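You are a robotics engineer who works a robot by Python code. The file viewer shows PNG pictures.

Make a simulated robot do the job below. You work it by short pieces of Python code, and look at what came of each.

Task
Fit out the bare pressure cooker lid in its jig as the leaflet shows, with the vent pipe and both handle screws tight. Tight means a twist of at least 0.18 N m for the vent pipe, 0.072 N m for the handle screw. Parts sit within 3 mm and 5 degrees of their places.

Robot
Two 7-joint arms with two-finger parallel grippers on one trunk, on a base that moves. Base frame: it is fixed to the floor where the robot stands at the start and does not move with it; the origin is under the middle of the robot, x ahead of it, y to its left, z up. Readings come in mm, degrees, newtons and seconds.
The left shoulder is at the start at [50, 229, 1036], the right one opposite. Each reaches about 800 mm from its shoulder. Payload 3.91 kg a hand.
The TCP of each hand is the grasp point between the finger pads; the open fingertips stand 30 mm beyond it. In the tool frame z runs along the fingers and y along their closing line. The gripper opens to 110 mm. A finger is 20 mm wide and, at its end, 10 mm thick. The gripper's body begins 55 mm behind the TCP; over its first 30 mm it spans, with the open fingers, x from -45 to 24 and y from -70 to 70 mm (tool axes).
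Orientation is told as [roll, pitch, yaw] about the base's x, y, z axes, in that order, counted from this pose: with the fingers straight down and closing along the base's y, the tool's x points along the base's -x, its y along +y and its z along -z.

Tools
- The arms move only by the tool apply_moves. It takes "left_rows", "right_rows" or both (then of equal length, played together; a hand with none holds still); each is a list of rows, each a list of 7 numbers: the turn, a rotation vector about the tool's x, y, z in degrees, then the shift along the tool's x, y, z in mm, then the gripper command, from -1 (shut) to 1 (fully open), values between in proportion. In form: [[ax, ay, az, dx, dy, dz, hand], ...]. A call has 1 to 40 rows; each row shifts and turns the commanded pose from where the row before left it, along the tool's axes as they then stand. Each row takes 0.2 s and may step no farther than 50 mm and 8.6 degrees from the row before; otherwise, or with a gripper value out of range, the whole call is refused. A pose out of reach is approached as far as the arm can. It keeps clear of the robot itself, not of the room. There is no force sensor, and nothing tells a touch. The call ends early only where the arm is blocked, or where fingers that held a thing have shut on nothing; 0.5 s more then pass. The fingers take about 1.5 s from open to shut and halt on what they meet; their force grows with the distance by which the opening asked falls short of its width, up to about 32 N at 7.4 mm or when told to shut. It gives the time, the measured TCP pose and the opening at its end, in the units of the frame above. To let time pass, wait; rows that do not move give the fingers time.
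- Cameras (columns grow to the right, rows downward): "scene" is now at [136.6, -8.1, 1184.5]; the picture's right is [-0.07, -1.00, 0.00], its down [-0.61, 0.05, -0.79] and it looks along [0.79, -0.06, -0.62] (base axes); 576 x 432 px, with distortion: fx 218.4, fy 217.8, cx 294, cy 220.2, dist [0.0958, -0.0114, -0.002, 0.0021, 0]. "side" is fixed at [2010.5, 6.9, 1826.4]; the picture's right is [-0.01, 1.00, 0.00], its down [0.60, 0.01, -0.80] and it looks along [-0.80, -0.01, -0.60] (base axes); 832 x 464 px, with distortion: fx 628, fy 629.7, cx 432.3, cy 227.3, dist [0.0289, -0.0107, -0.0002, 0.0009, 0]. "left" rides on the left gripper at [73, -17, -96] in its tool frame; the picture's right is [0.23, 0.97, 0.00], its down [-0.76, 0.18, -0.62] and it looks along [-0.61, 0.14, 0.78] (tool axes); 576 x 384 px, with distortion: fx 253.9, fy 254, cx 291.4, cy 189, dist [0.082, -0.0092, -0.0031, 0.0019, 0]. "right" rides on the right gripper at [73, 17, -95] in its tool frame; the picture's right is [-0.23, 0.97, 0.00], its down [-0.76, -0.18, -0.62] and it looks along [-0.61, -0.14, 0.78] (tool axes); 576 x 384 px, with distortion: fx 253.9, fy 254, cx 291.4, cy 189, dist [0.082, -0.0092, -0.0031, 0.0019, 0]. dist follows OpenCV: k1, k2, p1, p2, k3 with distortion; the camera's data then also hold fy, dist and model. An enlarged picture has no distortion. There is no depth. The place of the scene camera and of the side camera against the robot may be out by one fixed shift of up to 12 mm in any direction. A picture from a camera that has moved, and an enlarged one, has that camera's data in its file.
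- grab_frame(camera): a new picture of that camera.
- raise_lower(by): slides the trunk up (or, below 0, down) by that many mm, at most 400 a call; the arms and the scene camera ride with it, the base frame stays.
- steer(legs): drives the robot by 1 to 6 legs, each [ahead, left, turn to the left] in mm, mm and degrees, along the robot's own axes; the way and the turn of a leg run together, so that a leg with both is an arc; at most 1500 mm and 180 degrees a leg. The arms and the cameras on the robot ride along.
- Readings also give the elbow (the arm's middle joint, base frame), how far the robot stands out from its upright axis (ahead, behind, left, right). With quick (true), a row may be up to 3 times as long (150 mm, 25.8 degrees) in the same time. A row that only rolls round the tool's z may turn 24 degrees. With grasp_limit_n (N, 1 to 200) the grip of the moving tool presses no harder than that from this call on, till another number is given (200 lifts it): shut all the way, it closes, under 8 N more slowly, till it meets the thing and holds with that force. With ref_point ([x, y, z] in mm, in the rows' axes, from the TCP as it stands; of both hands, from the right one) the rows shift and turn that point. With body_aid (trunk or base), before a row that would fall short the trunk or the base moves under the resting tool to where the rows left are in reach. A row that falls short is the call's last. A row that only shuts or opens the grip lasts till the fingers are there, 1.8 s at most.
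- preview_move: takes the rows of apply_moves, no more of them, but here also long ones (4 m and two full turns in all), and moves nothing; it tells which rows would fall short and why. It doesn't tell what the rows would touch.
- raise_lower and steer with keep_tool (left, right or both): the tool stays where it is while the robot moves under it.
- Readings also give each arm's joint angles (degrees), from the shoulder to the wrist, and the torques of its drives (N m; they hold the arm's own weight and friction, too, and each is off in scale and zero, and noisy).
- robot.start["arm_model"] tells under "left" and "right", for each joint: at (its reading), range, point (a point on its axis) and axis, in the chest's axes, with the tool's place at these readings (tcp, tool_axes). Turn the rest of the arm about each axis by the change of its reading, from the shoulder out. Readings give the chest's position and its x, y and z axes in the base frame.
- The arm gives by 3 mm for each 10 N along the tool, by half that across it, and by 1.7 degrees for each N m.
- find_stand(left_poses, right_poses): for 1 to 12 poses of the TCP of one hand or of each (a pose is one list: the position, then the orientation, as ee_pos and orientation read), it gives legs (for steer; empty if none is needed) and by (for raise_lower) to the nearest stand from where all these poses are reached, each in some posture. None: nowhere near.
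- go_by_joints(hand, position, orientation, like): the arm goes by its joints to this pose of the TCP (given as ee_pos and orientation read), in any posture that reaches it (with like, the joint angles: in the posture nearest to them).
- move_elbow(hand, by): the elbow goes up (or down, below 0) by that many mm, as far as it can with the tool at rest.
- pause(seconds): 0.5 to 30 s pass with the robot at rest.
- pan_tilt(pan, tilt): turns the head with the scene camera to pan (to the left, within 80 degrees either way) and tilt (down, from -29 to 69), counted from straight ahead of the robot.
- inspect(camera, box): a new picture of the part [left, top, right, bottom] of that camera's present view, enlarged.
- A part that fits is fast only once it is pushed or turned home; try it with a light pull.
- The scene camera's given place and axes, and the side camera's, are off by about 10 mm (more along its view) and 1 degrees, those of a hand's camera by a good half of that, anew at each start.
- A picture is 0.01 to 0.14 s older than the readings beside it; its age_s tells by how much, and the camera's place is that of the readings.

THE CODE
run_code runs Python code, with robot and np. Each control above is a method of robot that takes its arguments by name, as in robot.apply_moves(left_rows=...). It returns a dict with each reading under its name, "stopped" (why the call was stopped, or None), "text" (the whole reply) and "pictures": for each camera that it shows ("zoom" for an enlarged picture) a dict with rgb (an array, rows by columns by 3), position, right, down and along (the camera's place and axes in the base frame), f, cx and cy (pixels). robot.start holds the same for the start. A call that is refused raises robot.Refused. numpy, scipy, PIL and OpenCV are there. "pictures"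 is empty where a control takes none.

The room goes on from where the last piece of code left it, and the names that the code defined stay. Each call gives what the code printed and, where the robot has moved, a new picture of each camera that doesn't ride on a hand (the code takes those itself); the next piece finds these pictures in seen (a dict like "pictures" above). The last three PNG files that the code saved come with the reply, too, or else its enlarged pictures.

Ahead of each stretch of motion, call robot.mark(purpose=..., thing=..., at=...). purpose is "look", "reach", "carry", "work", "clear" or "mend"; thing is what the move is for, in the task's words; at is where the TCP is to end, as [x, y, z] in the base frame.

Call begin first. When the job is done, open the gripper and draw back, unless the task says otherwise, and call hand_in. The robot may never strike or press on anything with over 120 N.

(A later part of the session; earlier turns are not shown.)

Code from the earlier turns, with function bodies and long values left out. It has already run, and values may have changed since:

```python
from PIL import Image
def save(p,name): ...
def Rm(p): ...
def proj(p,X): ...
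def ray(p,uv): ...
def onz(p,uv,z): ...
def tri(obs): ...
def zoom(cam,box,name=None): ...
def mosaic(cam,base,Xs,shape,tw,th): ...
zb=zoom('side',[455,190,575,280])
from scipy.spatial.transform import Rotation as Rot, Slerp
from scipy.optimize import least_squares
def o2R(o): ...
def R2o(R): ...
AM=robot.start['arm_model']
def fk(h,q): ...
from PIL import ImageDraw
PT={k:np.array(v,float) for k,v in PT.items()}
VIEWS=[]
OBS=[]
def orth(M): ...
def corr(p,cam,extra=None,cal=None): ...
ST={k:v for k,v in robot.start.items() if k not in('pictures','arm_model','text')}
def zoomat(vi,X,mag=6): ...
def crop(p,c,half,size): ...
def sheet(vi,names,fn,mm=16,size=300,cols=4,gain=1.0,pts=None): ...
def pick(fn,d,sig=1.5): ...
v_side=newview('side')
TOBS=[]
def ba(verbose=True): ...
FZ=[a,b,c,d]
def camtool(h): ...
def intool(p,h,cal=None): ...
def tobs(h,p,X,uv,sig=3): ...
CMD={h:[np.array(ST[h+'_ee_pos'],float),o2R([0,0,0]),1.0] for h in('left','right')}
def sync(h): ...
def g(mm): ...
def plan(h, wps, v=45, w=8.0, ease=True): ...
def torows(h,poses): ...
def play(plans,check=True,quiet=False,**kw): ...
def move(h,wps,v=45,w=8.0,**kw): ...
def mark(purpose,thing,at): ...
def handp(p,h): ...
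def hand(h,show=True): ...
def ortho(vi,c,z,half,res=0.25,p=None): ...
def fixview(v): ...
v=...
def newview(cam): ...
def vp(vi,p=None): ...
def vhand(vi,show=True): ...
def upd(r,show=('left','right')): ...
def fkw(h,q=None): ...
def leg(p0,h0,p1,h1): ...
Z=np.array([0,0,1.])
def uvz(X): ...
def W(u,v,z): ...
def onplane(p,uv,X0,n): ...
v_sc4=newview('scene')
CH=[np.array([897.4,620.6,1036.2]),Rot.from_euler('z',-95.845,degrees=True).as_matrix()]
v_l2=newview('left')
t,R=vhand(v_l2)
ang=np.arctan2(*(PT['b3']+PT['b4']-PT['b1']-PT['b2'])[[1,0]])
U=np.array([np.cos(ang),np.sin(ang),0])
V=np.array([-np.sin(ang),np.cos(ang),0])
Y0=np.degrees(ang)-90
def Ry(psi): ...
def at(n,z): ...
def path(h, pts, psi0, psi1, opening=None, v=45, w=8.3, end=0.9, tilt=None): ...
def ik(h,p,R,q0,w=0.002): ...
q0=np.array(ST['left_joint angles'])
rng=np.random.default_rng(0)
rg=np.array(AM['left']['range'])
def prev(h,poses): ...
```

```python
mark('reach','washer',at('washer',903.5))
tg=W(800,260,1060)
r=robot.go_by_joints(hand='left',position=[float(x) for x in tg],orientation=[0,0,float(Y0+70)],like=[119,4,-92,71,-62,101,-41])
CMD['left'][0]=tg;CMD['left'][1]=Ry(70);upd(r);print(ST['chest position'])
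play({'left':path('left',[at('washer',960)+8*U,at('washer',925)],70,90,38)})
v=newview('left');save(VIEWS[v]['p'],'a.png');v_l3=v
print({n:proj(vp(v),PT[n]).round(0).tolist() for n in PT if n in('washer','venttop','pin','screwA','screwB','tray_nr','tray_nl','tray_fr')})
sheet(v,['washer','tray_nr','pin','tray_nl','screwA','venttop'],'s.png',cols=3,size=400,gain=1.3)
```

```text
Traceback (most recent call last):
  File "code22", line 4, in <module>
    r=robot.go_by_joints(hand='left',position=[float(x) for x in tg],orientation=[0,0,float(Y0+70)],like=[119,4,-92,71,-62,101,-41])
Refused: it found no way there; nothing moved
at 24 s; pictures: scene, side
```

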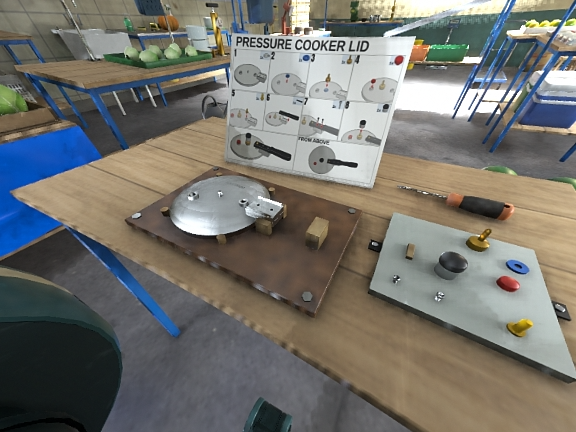

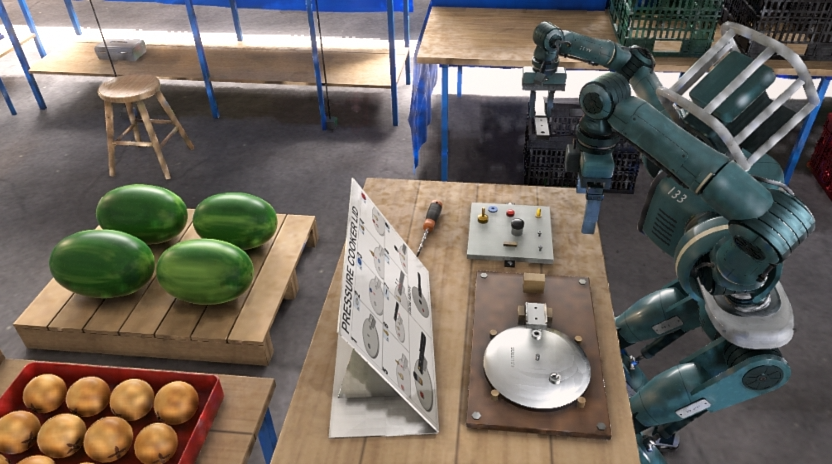

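```python
p0=fkw('left',q0)[0];res=[]
for u in(800,900,1000):
  for v_ in(260,320,370):
    for z in(1000,1060,1120):
      for j3 in(-100,-80,-65):
        tg=W(u,v_,z);q1,e=ik('left',tg,Ry(60),np.array([110,10,j3,80,-68,100,-50.]))
        if e>0.5: continue
        P=np.array([fkw('left',q0+(q1-q0)*s)[0] for s in np.linspace(0,1,15)])
        d=tg-p0;s=np.clip((P-p0)@d/(d@d),0,1);dev=np.linalg.norm(P-p0-s[:,None]*d,axis=1).max()
        res.append((round(dev),round(P[:,2].min()-z),u,v_,z,q1.round(0)))
for x in sorted(res,key=lambda x:x[0])[:25]: print(x)
```

```text
(180, 0, 900, 370, 1060, array([124.,  29., -86., 108., -55.,  99., -36.]))
(182, -24, 900, 370, 1120, array([129.,  26., -84.,  99., -51., 106., -39.]))
(184, -1, 900, 370, 1060, array([116.,  28., -78., 108., -59., 104., -33.]))
(186, 0, 900, 370, 1000, array([118.,  30., -90., 115., -62.,  92., -34.]))
(186, -31, 900, 370, 1120, array([122.,  25., -75.,  99., -55., 111., -35.]))
(187, -1, 1000, 370, 1060, array([124.,  47., -87., 115., -56., 104., -46.]))
(187, -29, 1000, 370, 1120, array([129.,  43., -84., 106., -51., 111., -48.]))
(188, 0, 800, 370, 1060, array([123.,  10., -86.,  95., -56.,  96., -32.]))
(188, -8, 900, 370, 1060, array([111.,  26., -72., 108., -62., 109., -30.]))
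(188, -37, 900, 370, 1120, array([117.,  24., -69.,  99., -57., 115., -32.]))
(188, 0, 1000, 370, 1000, array([119.,  49., -91., 123., -62.,  97., -45.]))
(189, -6, 1000, 370, 1060, array([115.,  46., -76., 115., -59., 110., -42.]))
(189, -32, 1000, 370, 1120, array([123.,  42., -76., 106., -53., 115., -44.]))
(189, -32, 1000, 370, 1120, array([123.,  42., -76., 106., -53., 115., -44.]))
(191, -25, 800, 370, 1120, array([128.,   9., -83.,  86., -52., 103., -35.]))
(191, 0, 1000, 370, 1000, array([109.,  49., -80., 123., -65., 103., -42.]))
(191, -10, 1000, 370, 1060, array([109.,  44., -68., 115., -61., 114., -40.]))
(193, 0, 800, 370, 1000, array([118.,  11., -89., 102., -62.,  90., -29.]))
(193, 0, 900, 370, 1000, array([111.,  29., -82., 115., -66.,  98., -31.]))
(193, 0, 1000, 370, 1000, array([102.,  47., -72., 123., -67., 108., -40.]))
(194, -1, 800, 370, 1060, array([117.,  10., -79.,  95., -61., 101., -29.]))
(196, -34, 800, 370, 1120, array([123.,   8., -76.,  86., -57., 108., -32.]))
(197, -7, 900, 320, 1060, array([121.,  26., -88.,  99., -60., 100., -44.]))
(199, -10, 800, 370, 1060, array([113.,   9., -75.,  95., -65., 105., -27.]))
(199, 0, 900, 370, 1000, array([105.,  28., -76., 115., -68., 103., -29.]))
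at 24 s; pictures: none, as the robot has not moved
```

```python
mark('reach','washer',at('washer',903.5))
tg=W(900,370,1060)
r=robot.go_by_joints(hand='left',position=[float(x) for x in tg],orientation=[0,0,float(Y0+60)],like=[124,29,-86,108,-55,99,-36])
CMD['left'][0]=tg;CMD['left'][1]=Ry(60);upd(r);print(ST['chest position'])
play({'left':path('left',[at('washer',960)+8*U,at('washer',925)],60,90,38)})
v=newview('left');save(VIEWS[v]['p'],'a.png');v_l3=v
print({n:proj(vp(v),PT[n]).round(0).tolist() for n in PT if n in('washer','venttop','pin','screwA','screwB','tray_nr','tray_nl','tray_fr')})
sheet(v,['washer','tray_nr','pin','tray_nl','screwA','venttop'],'s.png',cols=3,size=400,gain=1.3)
```

```text
Traceback (most recent call last):
  File "code24", line 4, in <module>
    r=robot.go_by_joints(hand='left',position=[float(x) for x in tg],orientation=[0,0,float(Y0+60)],like=[124,29,-86,108,-55,99,-36])
Refused: it found no way there; nothing moved
at 24 s; pictures: scene, side
```

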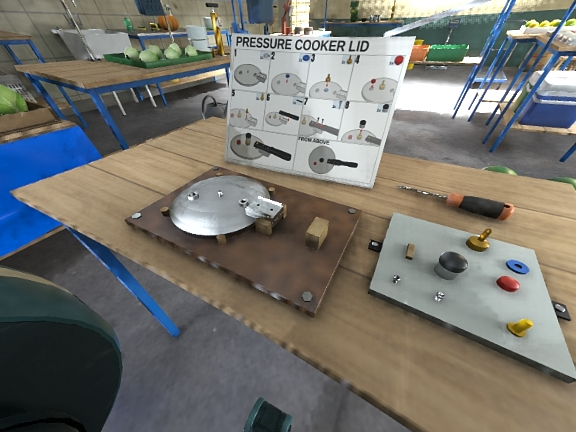

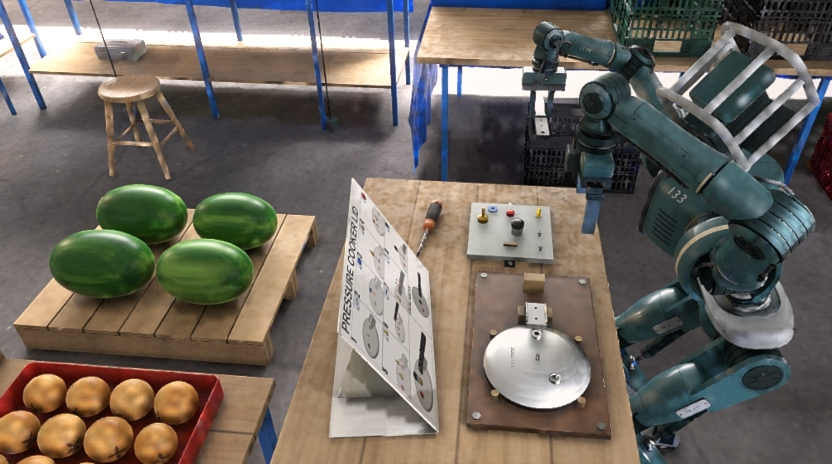

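```python
def pv(h,poses): return robot.preview_move(**{h+'_rows':torows(h,poses)})['text']
for via in[[(1080,370,1000)],[(1150,370,1000)],[(1150,420,1000)],[(1220,420,1000)],[(1220,370,1000)],[(1300,370,1000)],[(1300,420,1040)],[(1350,370,1100)],[(1220,300,1000)],[(1400,370,1040)]]:
    ps=path('left',[W(*x) for x in via]+[at('washer',960)+8*U,at('washer',925)],0,90,38)
    print(via,len(ps),pv('left',ps)[:170])
```

```text
[(1080, 370, 1000)] 19 left hand would fall short: row 10, 11, 12, 13, 14, 15, 16, 17 (row 10: joint 1, 2 at its end (1 is at the shoulder); short by 6.0 mm and 0.0 degrees; another posture of 
[(1150, 370, 1000)] 21 left hand would fall short: row 12, 13, 14, 15, 16, 17, 18, 19 (row 12: joint 1, 2 at its end (1 is at the shoulder); short by 9.0 mm and 1.0 degrees; another posture of 
[(1150, 420, 1000)] 22 left hand would fall short: row 13, 14, 15, 16, 17, 18, 19, 20 (row 13: joint 1, 2 at its end (1 is at the shoulder); short by 19.0 mm and 2.0 degrees; another posture of
[(1220, 420, 1000)] 24 left hand would fall short: row 15, 16, 17, 18, 19, 20, 21, 22 (row 15: joint 1, 2 at its end (1 is at the shoulder); short by 12.0 mm and 1.0 degrees; another posture of
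[(1220, 370, 1000)] 23 left hand would fall short: row 14, 15, 16, 17, 18, 19, 20, 21 (row 14: joint 1, 2 at its end (1 is at the shoulder); short by 6.0 mm and 1.0 degrees; another posture of 
[(1300, 370, 1000)] 26 left hand would fall short: row 17, 18, 19, 20, 21, 22, 23, 24 (row 17: joint 1, 2 at its end (1 is at the shoulder); short by 7.0 mm and 1.0 degrees; another posture of 
[(1300, 420, 1040)] 26 left hand would fall short: row 17, 18, 19, 20, 21, 22, 23, 24 (row 17: joint 1, 2 at its end (1 is at the shoulder); short by 8.0 mm and 1.0 degrees; another posture of 
[(1350, 370, 1100)] 27 left hand would fall short: row 18, 19, 20, 21, 22, 23, 24, 25 (row 18: joint 2 at its end (1 is at the shoulder); short by 16.0 mm and 1.0 degrees; another posture of th
[(1220, 300, 1000)] 23 left hand would fall short: row 14, 15, 16, 17, 18, 19, 20, 21 (row 14: joint 1, 2 at its end (1 is at the shoulder); short by 16.0 mm and 2.0 degrees; another posture of
[(1400, 370, 1040)] 30 left hand would fall short: row 21, 22, 23, 24, 25, 26, 27, 28 (row 21: joint 1, 2 at its end (1 is at the shoulder); short by 17.0 mm and 1.0 degrees; another posture of
at 24 s; pictures: scene, side
```

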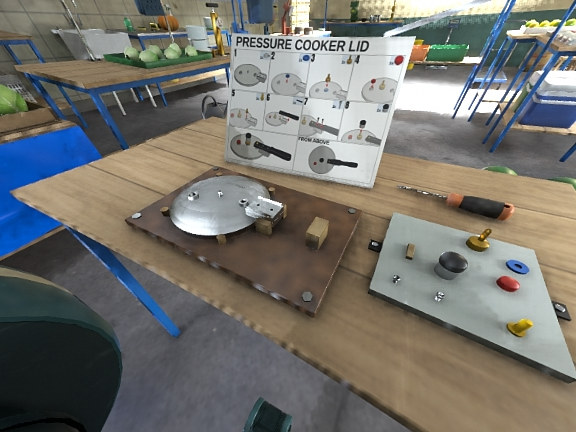

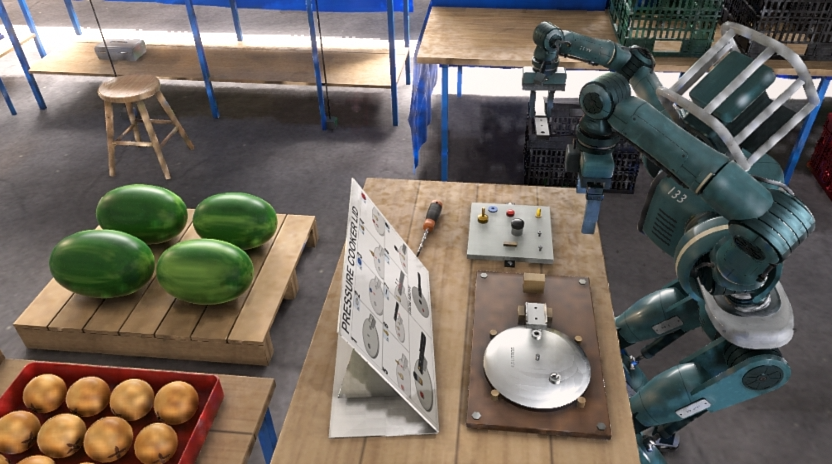

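```python
mark('reach','washer',at('washer',903.5))
done=False
for u,v_,z in[(950,400,1080),(1000,380,1080),(1050,380,1080),(1100,380,1080),(1150,380,1080),(1220,380,1080)]:
    for psi in(45,0):
        tg=W(u,v_,z);q1,e=ik('left',tg,Ry(psi),np.array([110,10,-95,80,-68,100,-50.]))
        P=np.array([fkw('left',q0+(q1-q0)*s)[0]-(p0+(tg-p0)*s) for s in np.linspace(0,1,15)])
        try:
            r=robot.go_by_joints(hand='left',position=[float(x) for x in tg],orientation=[0,0,float(Y0+psi)],like=[float(x) for x in q1]);done=True;break
        except robot.Refused as ex: print(u,psi,q1,np.linalg.norm(P,axis=1).max(),ex)
    if done: break
if done:
    CMD['left'][0]=tg;CMD['left'][1]=Ry(psi);upd(r);print(u,psi,ST['chest position'])
    ps=path('left',[at('washer',960)+8*U,at('washer',925)],psi,90,38);print(pv('left',ps))
```

```text
950 45 [122.6   37.53 -78.52 114.76 -52.05 105.4  -49.46] 203.2763290938509 it found no way there; nothing moved
950 0 [114.23  35.56 -68.81 114.75 -55.02 111.21 -89.95] 206.71923486016155 it found no way there; nothing moved
left t 28.4 [1032.5  281.  1080.4] [  0.1   0.2 -50.5] open 110.0 d_cmd [ 0.31 -0.04  0.4 ] fk-cmd [-0.14 -0.25  0.63] 
   q [118.5  45.2 -75.7 113.9 -55.2 111.1 -56.5] tau [ 7.77 -1.49  3.53 -3.7   0.1  -0.04 -0.03] elbow [1305.3  323.8 1148. ]
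right t 28.4 [ 459.8  283.7 1040.7] [  0.   -0.3 176.1] open 32.1 d_cmd [ 0.5 -0.8  0.2] fk-cmd [1.28 0.39 0.03] 
   q [ 139.8   72.4 -113.3  101.1  -70.9  111.4  -62.8] tau [ 7.74 -7.35  4.68 -1.27  0.01 -0.12  0.05] elbow [ 368.2  545.8 1113.7]
1000 45 [897.7, 621.0, 1036.5]
every row is in reach
at 28 s; pictures: scene, side
```

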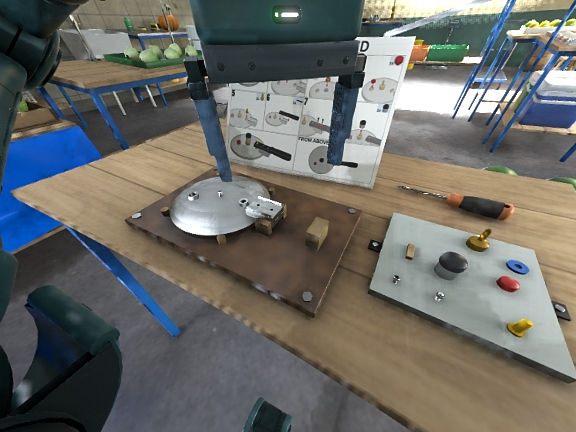

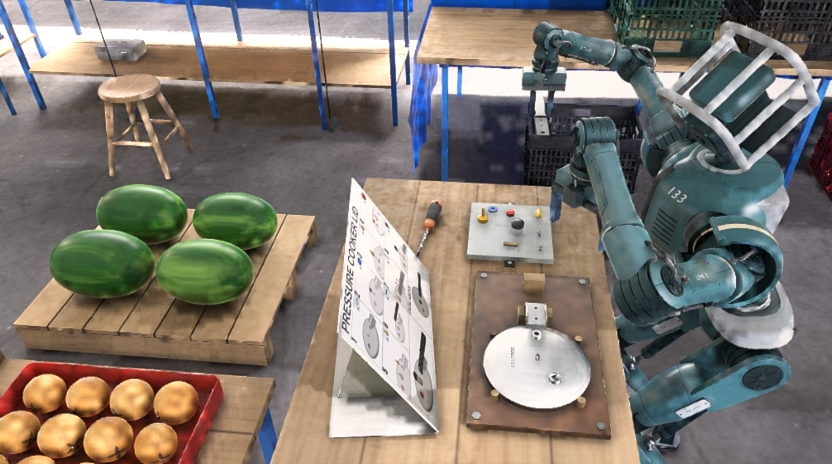

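```python
from scipy.ndimage import map_coordinates, gaussian_filter
def circ(c,r,n=72,R=None):
    a=np.linspace(0,2*np.pi,n,endpoint=False);d=np.c_[np.cos(a),np.sin(a),0*a]
    if R is not None: d=d@R.T
    return np.array(c,float)+r*d,d
def draw(p,circles=(),pts=(),gain=1.2,lines=()):
    im=Image.fromarray((255*(p['rgb']/255.)**(1/gain)).astype(np.uint8));d=ImageDraw.Draw(im)
    cols=[(0,255,0),(255,0,255),(0,255,255),(255,255,0),(255,80,80),(255,255,255)]
    for i,c in enumerate(circles):
        for u,v in proj(p,circ(c[0],c[1],48,c[2] if len(c)>2 else None)[0]): d.rectangle([round(u)-0,round(v)-0,round(u)+1,round(v)+1],fill=cols[i%6])
    for X in pts:
        u,v=proj(p,X)[0];d.line([u-4,v,u+4,v],fill=(0,255,0));d.line([u,v-4,u,v+4],fill=(0,255,0))
    for a,b in lines:
        for u,v in proj(p,np.linspace(a,b,30)): d.rectangle([round(u),round(v),round(u)+1,round(v)+1],fill=(255,255,0))
    return im
def look(vi,X,mm=20,size=480):
    v=VIEWS[vi];p0=vp(vi);d=(np.array(X)-p0['position'])@p0['along'];H=v['p']['rgb'].shape[0]
    mag=float(np.clip(H*d/(2*mm*p0['f']),1.05,6))
    z=vp(vi,zoomat(vi,X,mag));return crop(z,proj(z,X)[0],mm*z['f']/d,size)
def grid(ims,fn,cols=3):
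    w=max(i.size[0] for i in ims);h=max(i.size[1] for i in ims);cols=min(cols,len(ims))
    o=Image.new('RGB',(w*cols,h*((len(ims)+cols-1)//cols)))
    for k,i in enumerate(ims): o.paste(i,((k%cols)*w,(k//cols)*h))
    o.save(fn)
def edges(p,c,r,arc='all',win=1.0,R=None):
    X,d=circ(c,r,72,R);t=np.array(p['position'])-np.array(c);ax=Z if R is None else R[:,2];t=t-ax*(t@ax);t/=np.linalg.norm(t)
    k=d@t;m={'all':k>-2,'near':k>0.15,'far':k<-0.05}[arc] if isinstance(arc,str) else arc(d,k)
    if 'sm' not in p: p['sm']=gaussian_filter(p['rgb'].astype(float),(1.2,1.2,0))
    s=np.linspace(-win,win,41);out=[]
    for Xi,di in zip(X[m],d[m]):
        uv=proj(p,Xi+s[:,None]*di)
        I=np.stack([map_coordinates(p['sm'][:,:,ch],[uv[:,1],uv[:,0]],order=1) for ch in range(3)],1)
        gm=gaussian_filter(np.linalg.norm(np.gradient(I,axis=0),axis=1),1.5);j=gm.argmax()
        if 1<j<39 and gm[j]/np.linalg.norm(uv[1]-uv[0])>1.5: out.append(uv[j])
    return np.array(out).reshape(-1,2)
def fitc(ps,c,r,arc='all',fixz=False,fixr=False,wins=(2,1,0.6)):
    x=np.r_[c,r].astype(float);x0=x.copy()
    for w in wins:
        E=[edges(p,x[:3],x[3],arc,w) for p in ps]
        def f(x): return np.concatenate([np.linalg.norm(np.atleast_2d(onz(p,e,x[2]))[:,:2]-x[:2],axis=1)-x[3] for p,e in zip(ps,E) if len(e)]+[[(x[2]-x0[2])*(1000 if fixz else .01),(x[3]-x0[3])*(1000 if fixr else .01)]])
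        s=least_squares(f,x,loss='soft_l1',f_scale=0.05);x=s.x
    print('fit',x,'n',len(s.fun),'med',np.median(np.abs(s.fun)).round(3));return x[:3],x[3]
v=newview('left');v_l3=v
sheet(v,['b1','b2','stud','bossP','h1','h2','bossR','b4'],'s.png',cols=4,size=280,gain=1.1)
ZT=872.35
c_red=tri([(vp(v_side,zb),(393,118)),(vp(v_sc4),(509,284))])[0];c_w=tri([(vp(v_side,zb),(430,172)),(vp(v_sc4),(453,261))])[0];print(c_red,c_w)
L={n:[look(vv,X,mm) for vv in(v_side,v_sc4)] for n,X,mm in[('red',c_red,18),('weight',c_w-10*Z,28),('vent',PT['venttop']-20*Z,26),('pin',PT['pin']-12*Z,20),('washer',PT['washer'],18)]}
C={}
C['washer']=[fitc(L['washer'],PT['washer'],12),fitc(L['washer'],PT['washer'],4.4,wins=(1,.6))]
C['red']=[fitc(L['red'],at(c_red,ZT),10,'near',fixz=True)]
C['weight']=[fitc(L['weight'],at(c_w,ZT),14,'near',fixz=True),fitc(L['weight'],at(c_w,ZT+24),15,'near',wins=(3,2,1))]
C['vent']=[fitc(L['vent'],at('venttop',ZT),13,'near',fixz=True),(at('venttop',ZT+13),13),(at('venttop',ZT+15),4),(at('venttop',ZT+36),4)]
C['pin']=[fitc(L['pin'],at('pin',ZT),8,'near',fixz=True),(at('pin',ZT+3),8),(at('pin',ZT+3),4.5),(at('pin',ZT+21),4.5)]
C['red']+=[(C['red'][0][0]+8*Z,10)]
grid([draw(L[n][k],C[n]) for k in(0,1) for n in('red','weight','vent','pin')],'a.png',4)
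```

```text
[726.96 188.65 877.05] [802.25 197.28 900.58]
fit [706.72 145.81 876.38  11.98] n 143 med 0.033
fit [706.69 145.82 876.39   4.41] n 146 med 0.037
fit [727.81 188.31 872.35  10.41] n 67 med 0.033
fit [801.61 197.32 872.35  13.87] n 67 med 0.079
fit [801.61 197.32 894.26  15.83] n 68 med 0.048
fit [752.2  117.61 872.35  13.19] n 65 med 0.156
fit [734.44 257.88 872.35   7.99] n 67 med 0.064
at 28 s; pictures: s.png, a.png
```

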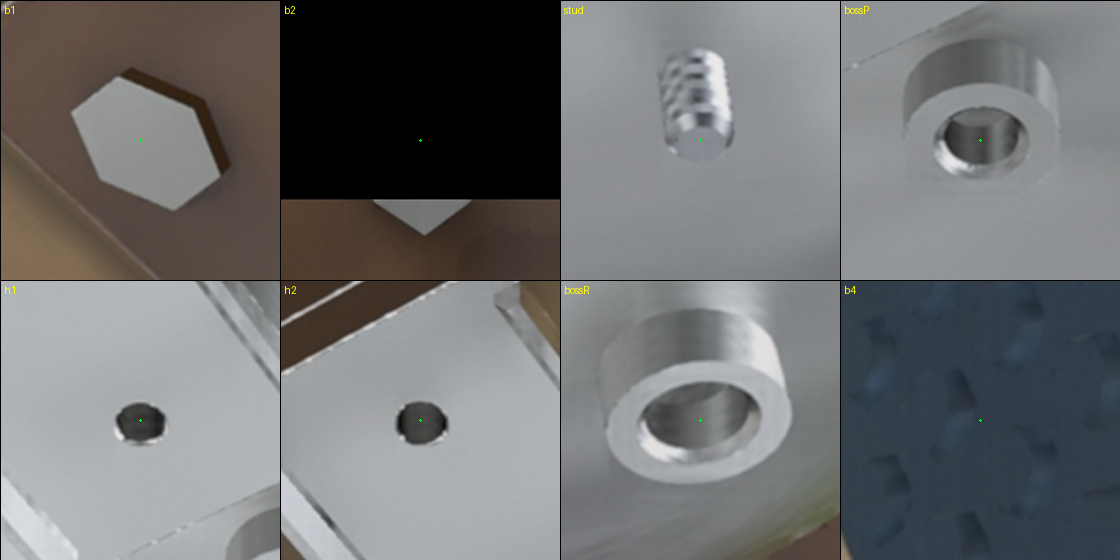

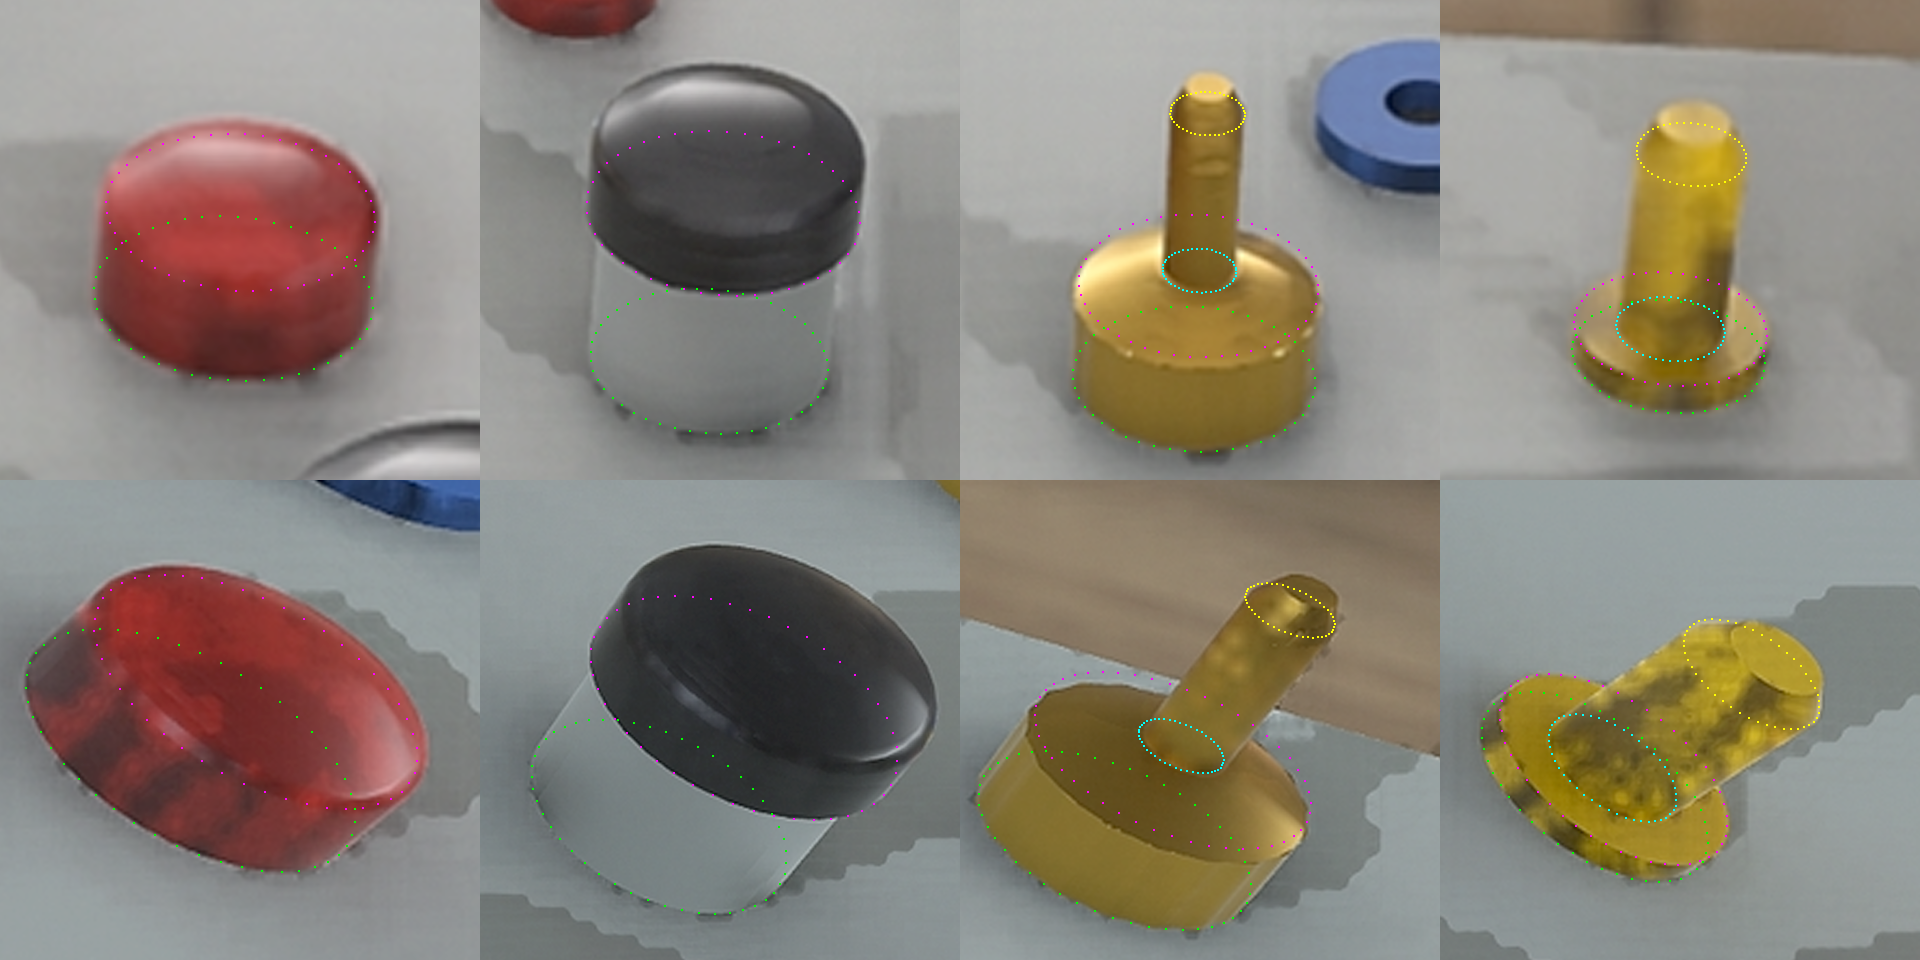

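```python
def addpt(n,X,views,sig=0.08):
    PT[n]=np.array(X,float)
    for vi in views:
        p=vp(vi);c=Rm(p)@(PT[n]-p['position'])
        OBS[:]=[o for o in OBS if not(o[0]==vi and o[1]==n)]
        OBS.append((vi,n,c[:2]/c[2],sig/c[2]))
addpt('washer',C['washer'][1][0],[v_side,v_sc4]);addpt('red',C['red'][0][0],[v_side,v_sc4]);addpt('weight',C['weight'][1][0],[v_side,v_sc4])
pick('s.png',{'b1':(147,143),'stud':(701,144),'bossP':(981,143),'h1':(141,424),'h2':(422,423.5),'bossR':(699.5,423)})
ba(False);vhand(v_l3)
mark('reach','washer',at('washer',903.5))
play({'left':path('left',[at('washer',960)+8*U,at('washer',922)],45,90,38)})
v=newview('left');save(VIEWS[v]['p'],'a.png');v_l4=v
print({n:proj(vp(v),PT[n]).round(0).tolist() for n in PT if n in('washer','venttop','pin','screwA','screwB','tray_nr','tray_nl','tray_fr')})
sheet(v,['washer','tray_nr','red','venttop'],'s.png',cols=4,size=400,gain=1.3)
```

```text
left seen at [1032.2   279.81 1080.29] [  0.08   0.34 -50.6 ] d_cmd [ 0.01 -1.23  0.29]
left t 31.5 [707.6 145.4 921.7] [ 0.1 -0.1 -5.7] open 38.3 d_cmd [ 0.74 -0.39 -0.3 ] fk-cmd [-0.36  0.14  1.25] 
   q [104.2 -18.7 -99.3  43.  -70.5  90.7 -29.2] tau [12.14  3.63  2.8  -2.02  0.   -0.1   0.  ] elbow [ 974.1  278.9 1103.1]
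{'washer': [[292.0, 147.0]], 'venttop': [[234.0, 240.0]], 'pin': [[465.0, 222.0]], 'screwA': [[396.0, 276.0]], 'screwB': [[369.0, 307.0]], 'tray_nr': [[196.0, 71.0]], 'tray_nl': [[541.0, 148.0]], 'tray_fr': [[194.0, 292.0]]}
at 32 s; pictures: scene, side, a.png, s.png
```

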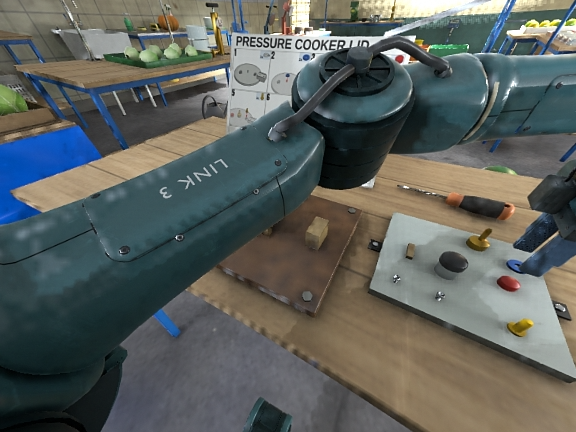

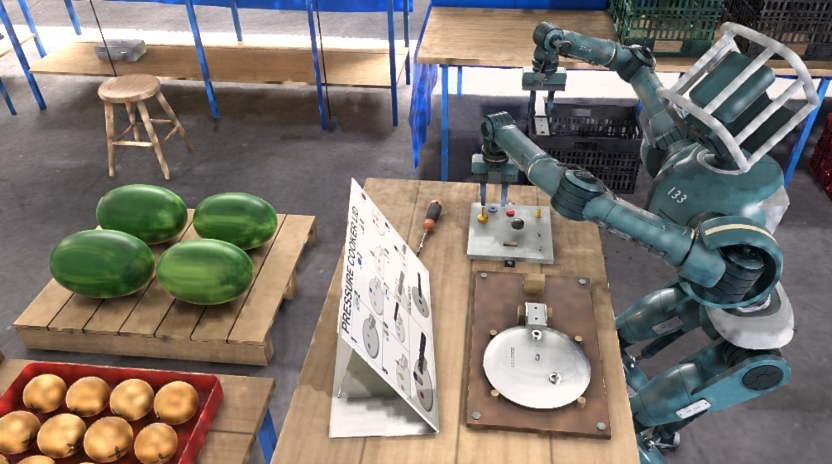

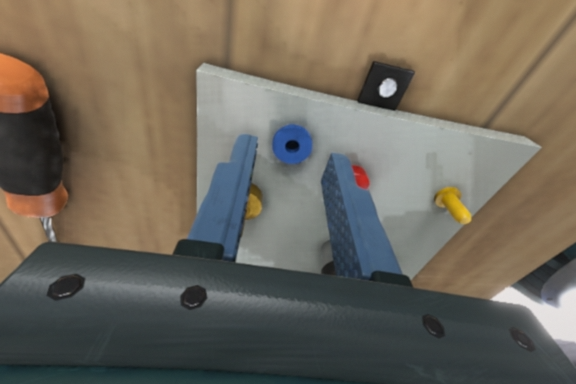

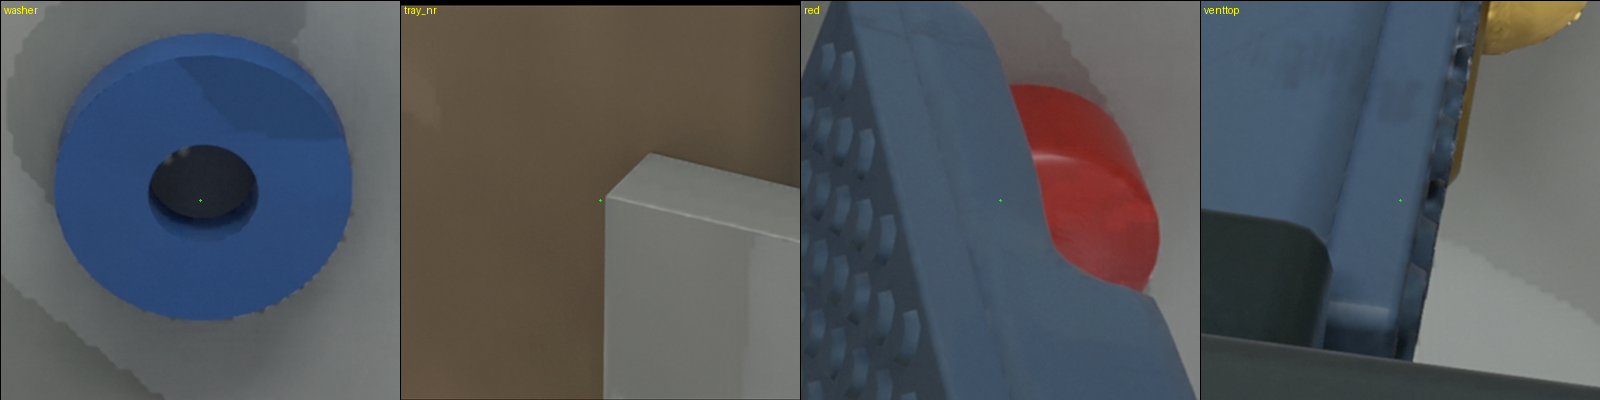

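```python
pick('s.png',{'washer':(203,193),'tray_nr':(606,197)})
sheet(v,['pin','tray_nl'],'s2.png',cols=4,size=400,gain=1.3)
ba(False);t,R=vhand(v_l4)
def fingerlines(t,R,op):
    L=[]
    for sy in(-1,1):
        P=lambda x,z:t+R@np.array([x,sy*op/2,z])
        L+=[(P(10,30),P(-10,30)),(P(10,30),P(10,10)),(P(-10,30),P(-10,10))]
    return L
tip=t+30*R[:,2]
LL=[look(vv,tip,32,640) for vv in(v_l4,v_side,v_sc4)]
grid([draw(p,lines=fingerlines(t,R,38.3)) for p in LL],'a.png')
print(robot.grab_frame(camera='scene')['pictures']['scene']['position'],VIEWS[v_sc4]['p']['position'])
```

```text
left seen at [706.7  144.85 922.02] [ 0.25  0.19 -5.71] d_cmd [-0.17 -0.94  0.02]
[ 933.7  494.3 1176.6] [ 933.7  494.3 1177.3]
at 32 s; pictures: s2.png, a.png
```

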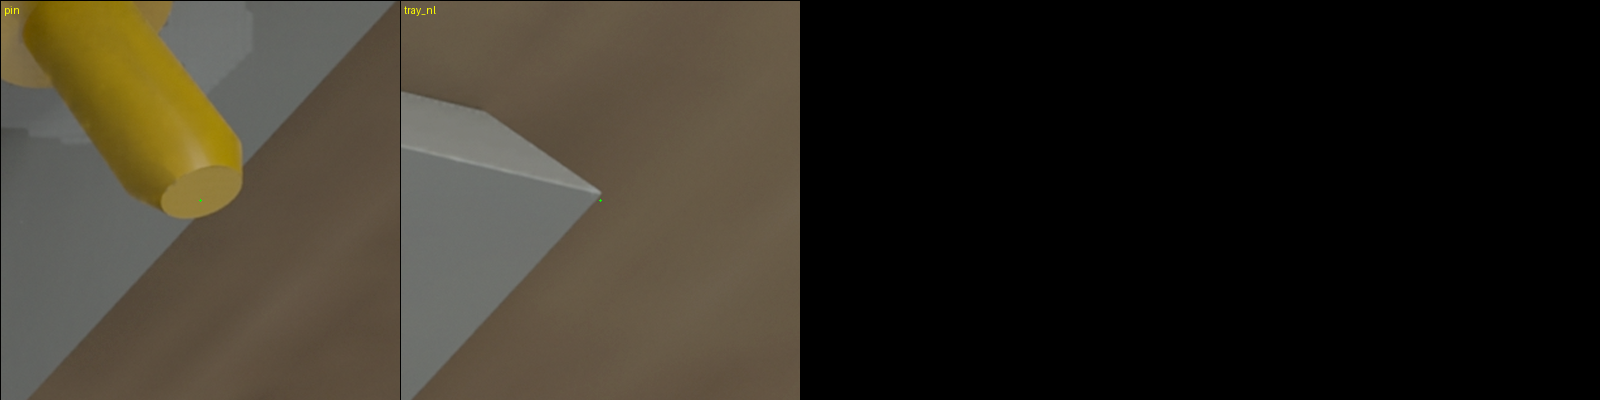

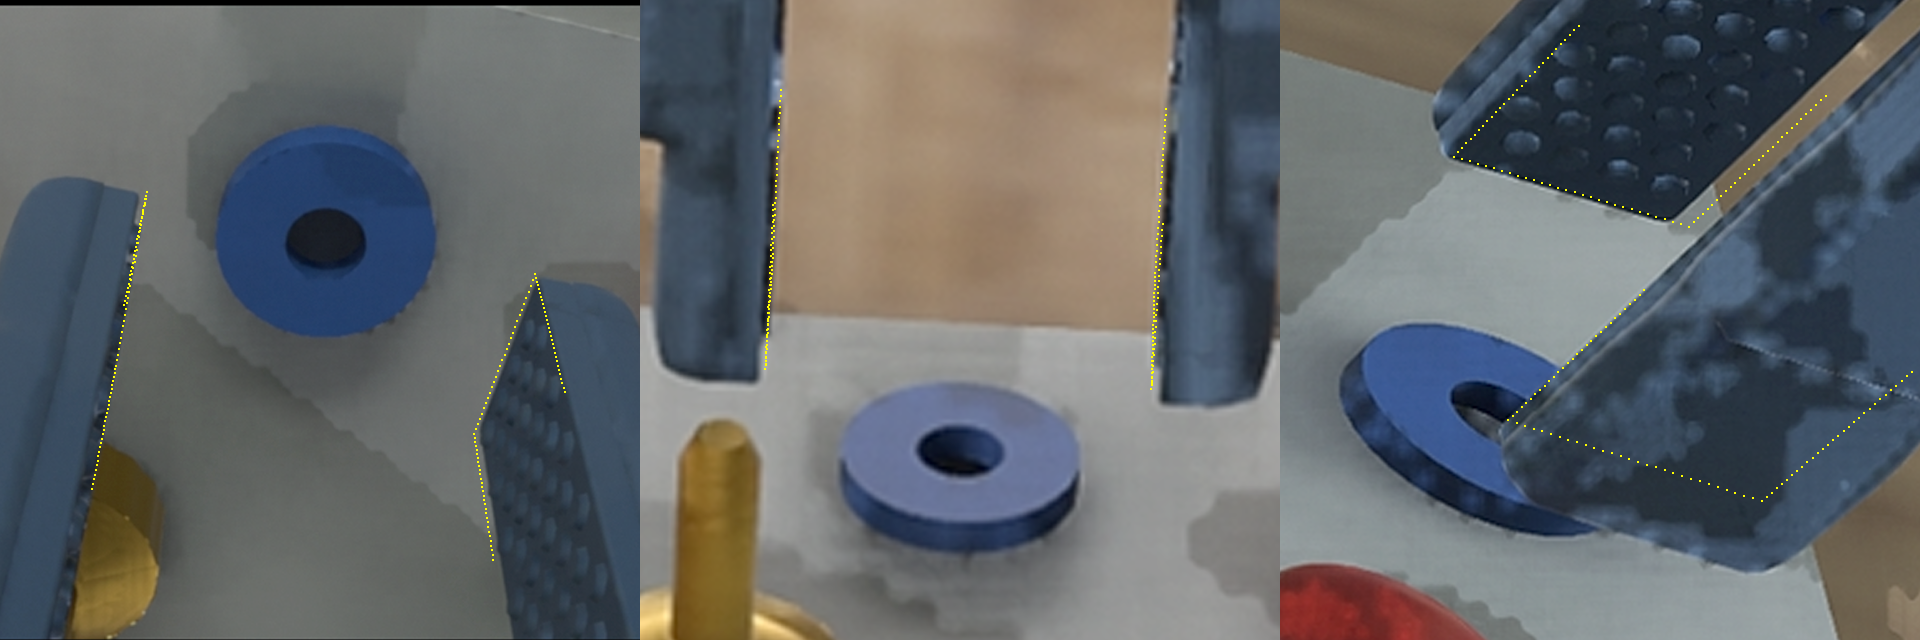

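```python
pick('s2.png',{'pin':(202,191.5),'tray_nl':(602,193)})
TOBS.clear();PO=0.6;y=55+PO
tobs('left',FZ[0],[[10,-y,30],[-10,-y,30]],[(354,123),(357,326)])
tobs('left',FZ[1],[[10,y,30],[-10,y,30]],[(263,89),(173,248)])
tobs('right',FZ[2],[[10,-y,30],[-10,-y,30]],[(298,102),(379,258)])
tobs('right',FZ[3],[[10,y,30],[-10,y,30]],[(182,90),(181,284)])
y=38.3/2+PO
tobs('left',LL[0],[[10,-y,30],[10,y,30],[-10,y,30]],[(141,191),(539,277),(478,435)])
ba();t,R=vhand(v_l4)
def sceneview():
    v=newview('scene');VIEWS[v]['e']=VIEWS[SCREF]['e'].copy();return v
SCREF=v_sc4
vs=sceneview()
LL=[look(vv,tip,32,640) for vv in(v_l4,v_side,vs)]
grid([draw(p,[(PT['washer'],12)],lines=fingerlines(t,R,38.3+2*PO)) for p in LL],'a.png')
```

```text
0 side n 24 rms 0.11 max 0.27 bossP e [0. 0. 0. 0. 0. 0.]
1 scene n 22 rms 0.20 max 0.59 stud e [ 0.5   0.07 -0.3  -0.01  0.02 -0.  ]
2 left n 9 rms 0.18 max 0.30 venttop e [ 0.81 -0.38  1.05 -0.    0.05  0.01]
3 right n 6 rms 0.09 max 0.14 sdhole e [-0.09 -0.14 -0.08  0.   -0.   -0.  ]
4 right n 2 rms 0.05 max 0.06 sdhole e [-0.18  0.51  0.09 -0.01 -0.   -0.  ]
5 scene n 22 rms 0.12 max 0.29 stud e [ 0.49  0.3  -0.37  0.    0.02  0.01]
6 left n 8 rms 0.10 max 0.17 screwB e [ 0.23  0.01 -0.38 -0.01 -0.01 -0.  ]
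9 scene n 16 rms 0.20 max 0.40 screwA e [-1.18 -0.39  0.44 -0.02  0.   -0.  ]
10 scene n 20 rms 0.13 max 0.26 screwA e [ 0.08 -0.06  0.3   0.02 -0.03 -0.  ]
11 left n 9 rms 0.12 max 0.19 screwB e [-0.14 -0.45 -0.25  0.01 -0.    0.01]
12 left n 6 rms 0.07 max 0.11 b1 e [ 0.03 -0.15 -0.34  0.01 -0.   -0.04]
13 left n 4 rms 0.06 max 0.07 washer e [-0.09  0.51 -0.08 -0.01 -0.02  0.02]
side [-2.73  7.47  8.75 -0.94 -0.04  0.47] +- [1.62 1.24 1.49 0.04 0.06 0.05]
scene [ 2.84 -8.06 16.94 -0.58 -0.16 -0.27] +- [0.77 0.71 0.7  0.03 0.05 0.05]
left [-1.19 -4.04  4.55 -0.    0.52 -0.04] +- [0.19 0.19 0.31 0.06 0.06 0.05]
right [ 1.15  6.82 -5.74 -0.17 -0.09 -0.38] +- [0.45 0.46 0.37 0.15 0.14 0.08]
H1 [ 645.87 -120.41  873.27] +- [0.48 0.46 0.6 ]
H2 [ 675.92 -121.26  873.33] +- [0.47 0.45 0.6 ]
Hbig [ 609.9  -119.23  873.31] +- [0.48 0.47 0.6 ]
b1 [960.43 107.54 878.03] +- [0.42 0.41 0.56]
b2 [981.31 322.17 878.03] +- [0.49 0.45 0.57]
b3 [1328.41   71.83  878.06] +- [0.7  0.67 0.57]
b4 [1349.35  286.39  877.98] +- [0.74 0.7  0.58]
bossP [1161.72  196.14  907.09] +- [0.55 0.53 0.56]
bossR [1267.02  216.07  907.12] +- [0.65 0.61 0.57]
h1 [1125.97  199.81  911.09] +- [0.52 0.5  0.55]
h2 [1096.2   202.64  911.12] +- [0.5  0.48 0.55]
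pin [734.15 257.88 897.15] +- [0.39 0.38 0.55]
red [727.36 188.38 873.08] +- [0.38 0.37 0.57]
screwA [813.78 250.13 885.16] +- [0.4  0.38 0.55]
screwB [868.34 244.68 885.14] +- [0.41 0.38 0.55]
sdhole [697.3    3.31 890.83] +- [0.5  0.43 0.6 ]
stud [1219.53  190.5   910.73] +- [0.61 0.58 0.57]
tray_fl [900.89 271.85 873.09] +- [0.43 0.4  0.56]
tray_fr [881.74  73.12 873.05] +- [0.4  0.38 0.56]
tray_nl [692.41 291.88 873.11] +- [0.4  0.4  0.55]
tray_nr [673.16  93.3  873.06] +- [0.37 0.37 0.56]
venttop [752.25 117.56 912.05] +- [0.37 0.36 0.54]
washer [706.27 145.84 877.16] +- [0.36 0.36 0.56]
weight [801.21 197.44 894.99] +- [0.38 0.36 0.55]
left seen at [707.   144.96 921.8 ] [ 0.24  0.18 -5.73] d_cmd [ 0.14 -0.83 -0.2 ]
at 32 s; pictures: a.png
```

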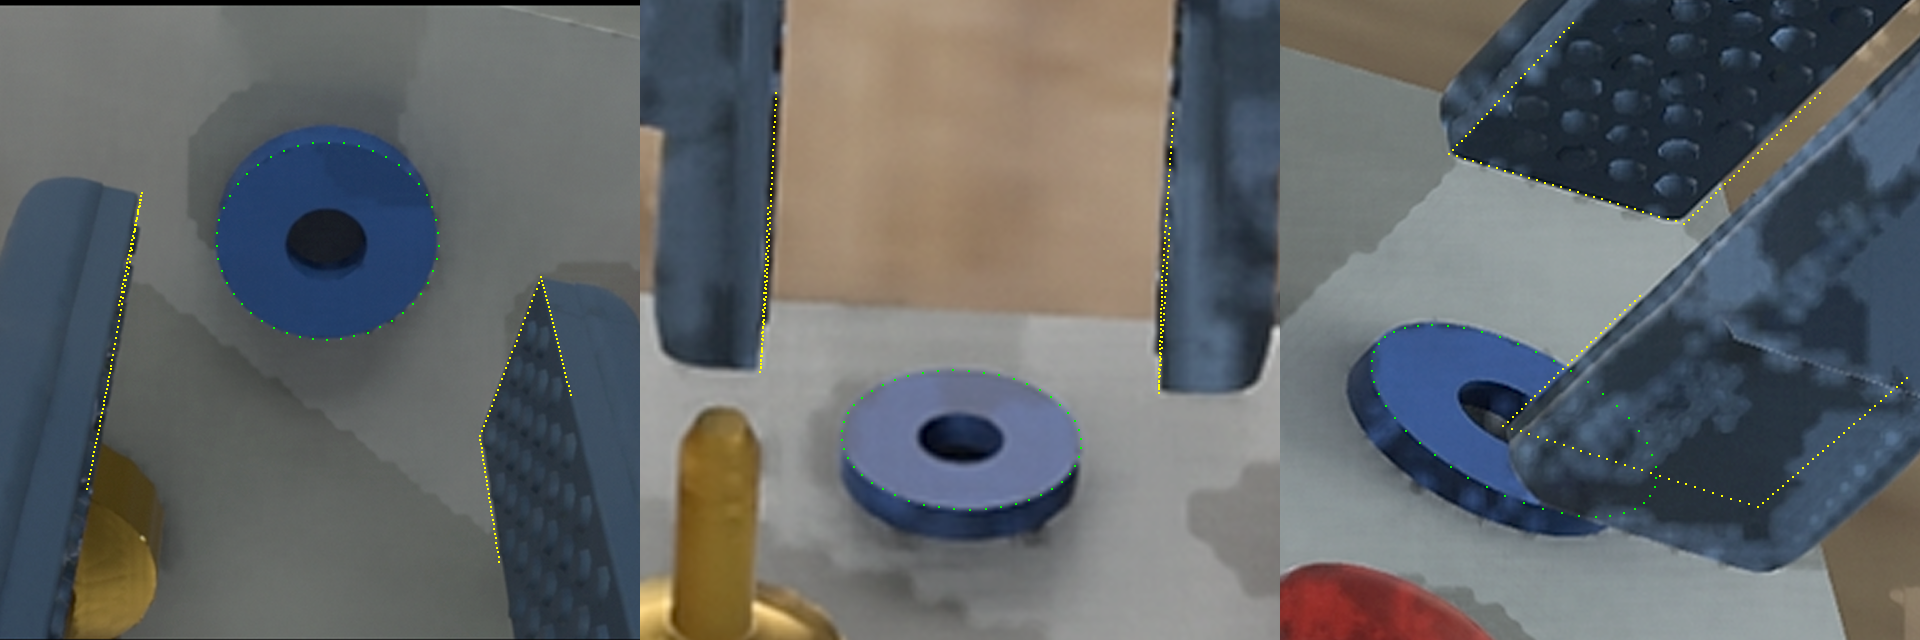

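```python
ZT=873.08;ZTAB=ZT-12
def loc(vi,setcmd=True):
    v=VIEWS[vi];ob=[o for o in OBS if o[0]==vi];h=v['cam']
    sg=np.array([.8,.8,.8,.1,.1,.1]);e0=v['e'].copy() if h=='scene' else np.zeros(6)
    def f(e):
        p=corr(v['p'],h,e);out=[(e-e0)/sg]
        for o in ob:
            c=Rm(p)@(PT[o[1]]-p['position']);out.append((c[:2]/c[2]-o[2])/np.hypot(o[3],0.1/c[2]))
        return np.concatenate(out)
    s=least_squares(f,e0);v['e']=s.x;print('e',s.x,'res',s.fun[6:])
    if h in CMD:
        t,R=vhand(vi)
        if setcmd: CMD[h][0]=t+30*R[:,2]-30*CMD[h][1][:,2]
        return t,R
loc(v_l4)
mark('reach','washer',at('washer',ZT+30.7))
play({'left':path('left',[at('washer',ZT+30.7)],90,90)})
move('left',[(None,None,0)],grasp_limit_n=16)
v=newview('left');p=look(v,PT['washer'],22,640)
vs=sceneview()
grid([draw(q,[(PT['washer'],12)]) for q in(p,look(v_side,PT['washer'],22,640),look(vs,PT['washer'],22,640))],'a.png')
```

```text
e [-0.05  0.47 -0.1  -0.02 -0.03  0.02] res [ 0.35  0.31 -0.18 -0.31 -0.03  0.19 -0.16 -0.08]
left seen at [706.98 144.97 921.81] [ 0.24  0.17 -5.74] d_cmd [ 0.12 -0.82 -0.19]
left t 32.3 [706.7 145.6 904.4] [ 0.1 -0.1 -5.7] open 38.3 d_cmd [ 0.43 -0.24  0.62] fk-cmd [-0.19  0.28  1.41] 
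   q [ 102.5  -18.3 -100.2   44.4  -71.4   88.8  -28.4] tau [11.89  3.3   2.71 -1.79 -0.02 -0.06  0.03] elbow [ 978.3  277.7 1092.5]
left t 33.7 [706.9 146.1 904.4] [ 0.1  0.  -5.6] open 22.1 d_cmd [0.63 0.26 0.62] fk-cmd [0.05 0.83 1.82] 
   q [ 102.6  -18.2 -100.2   44.7  -71.4   88.8  -28.2] tau [12.05  2.14  2.91 -2.26  0.03 -0.01  0.02] elbow [ 976.7  279.4 1093.2]
at 34 s; pictures: scene, side, a.png
```

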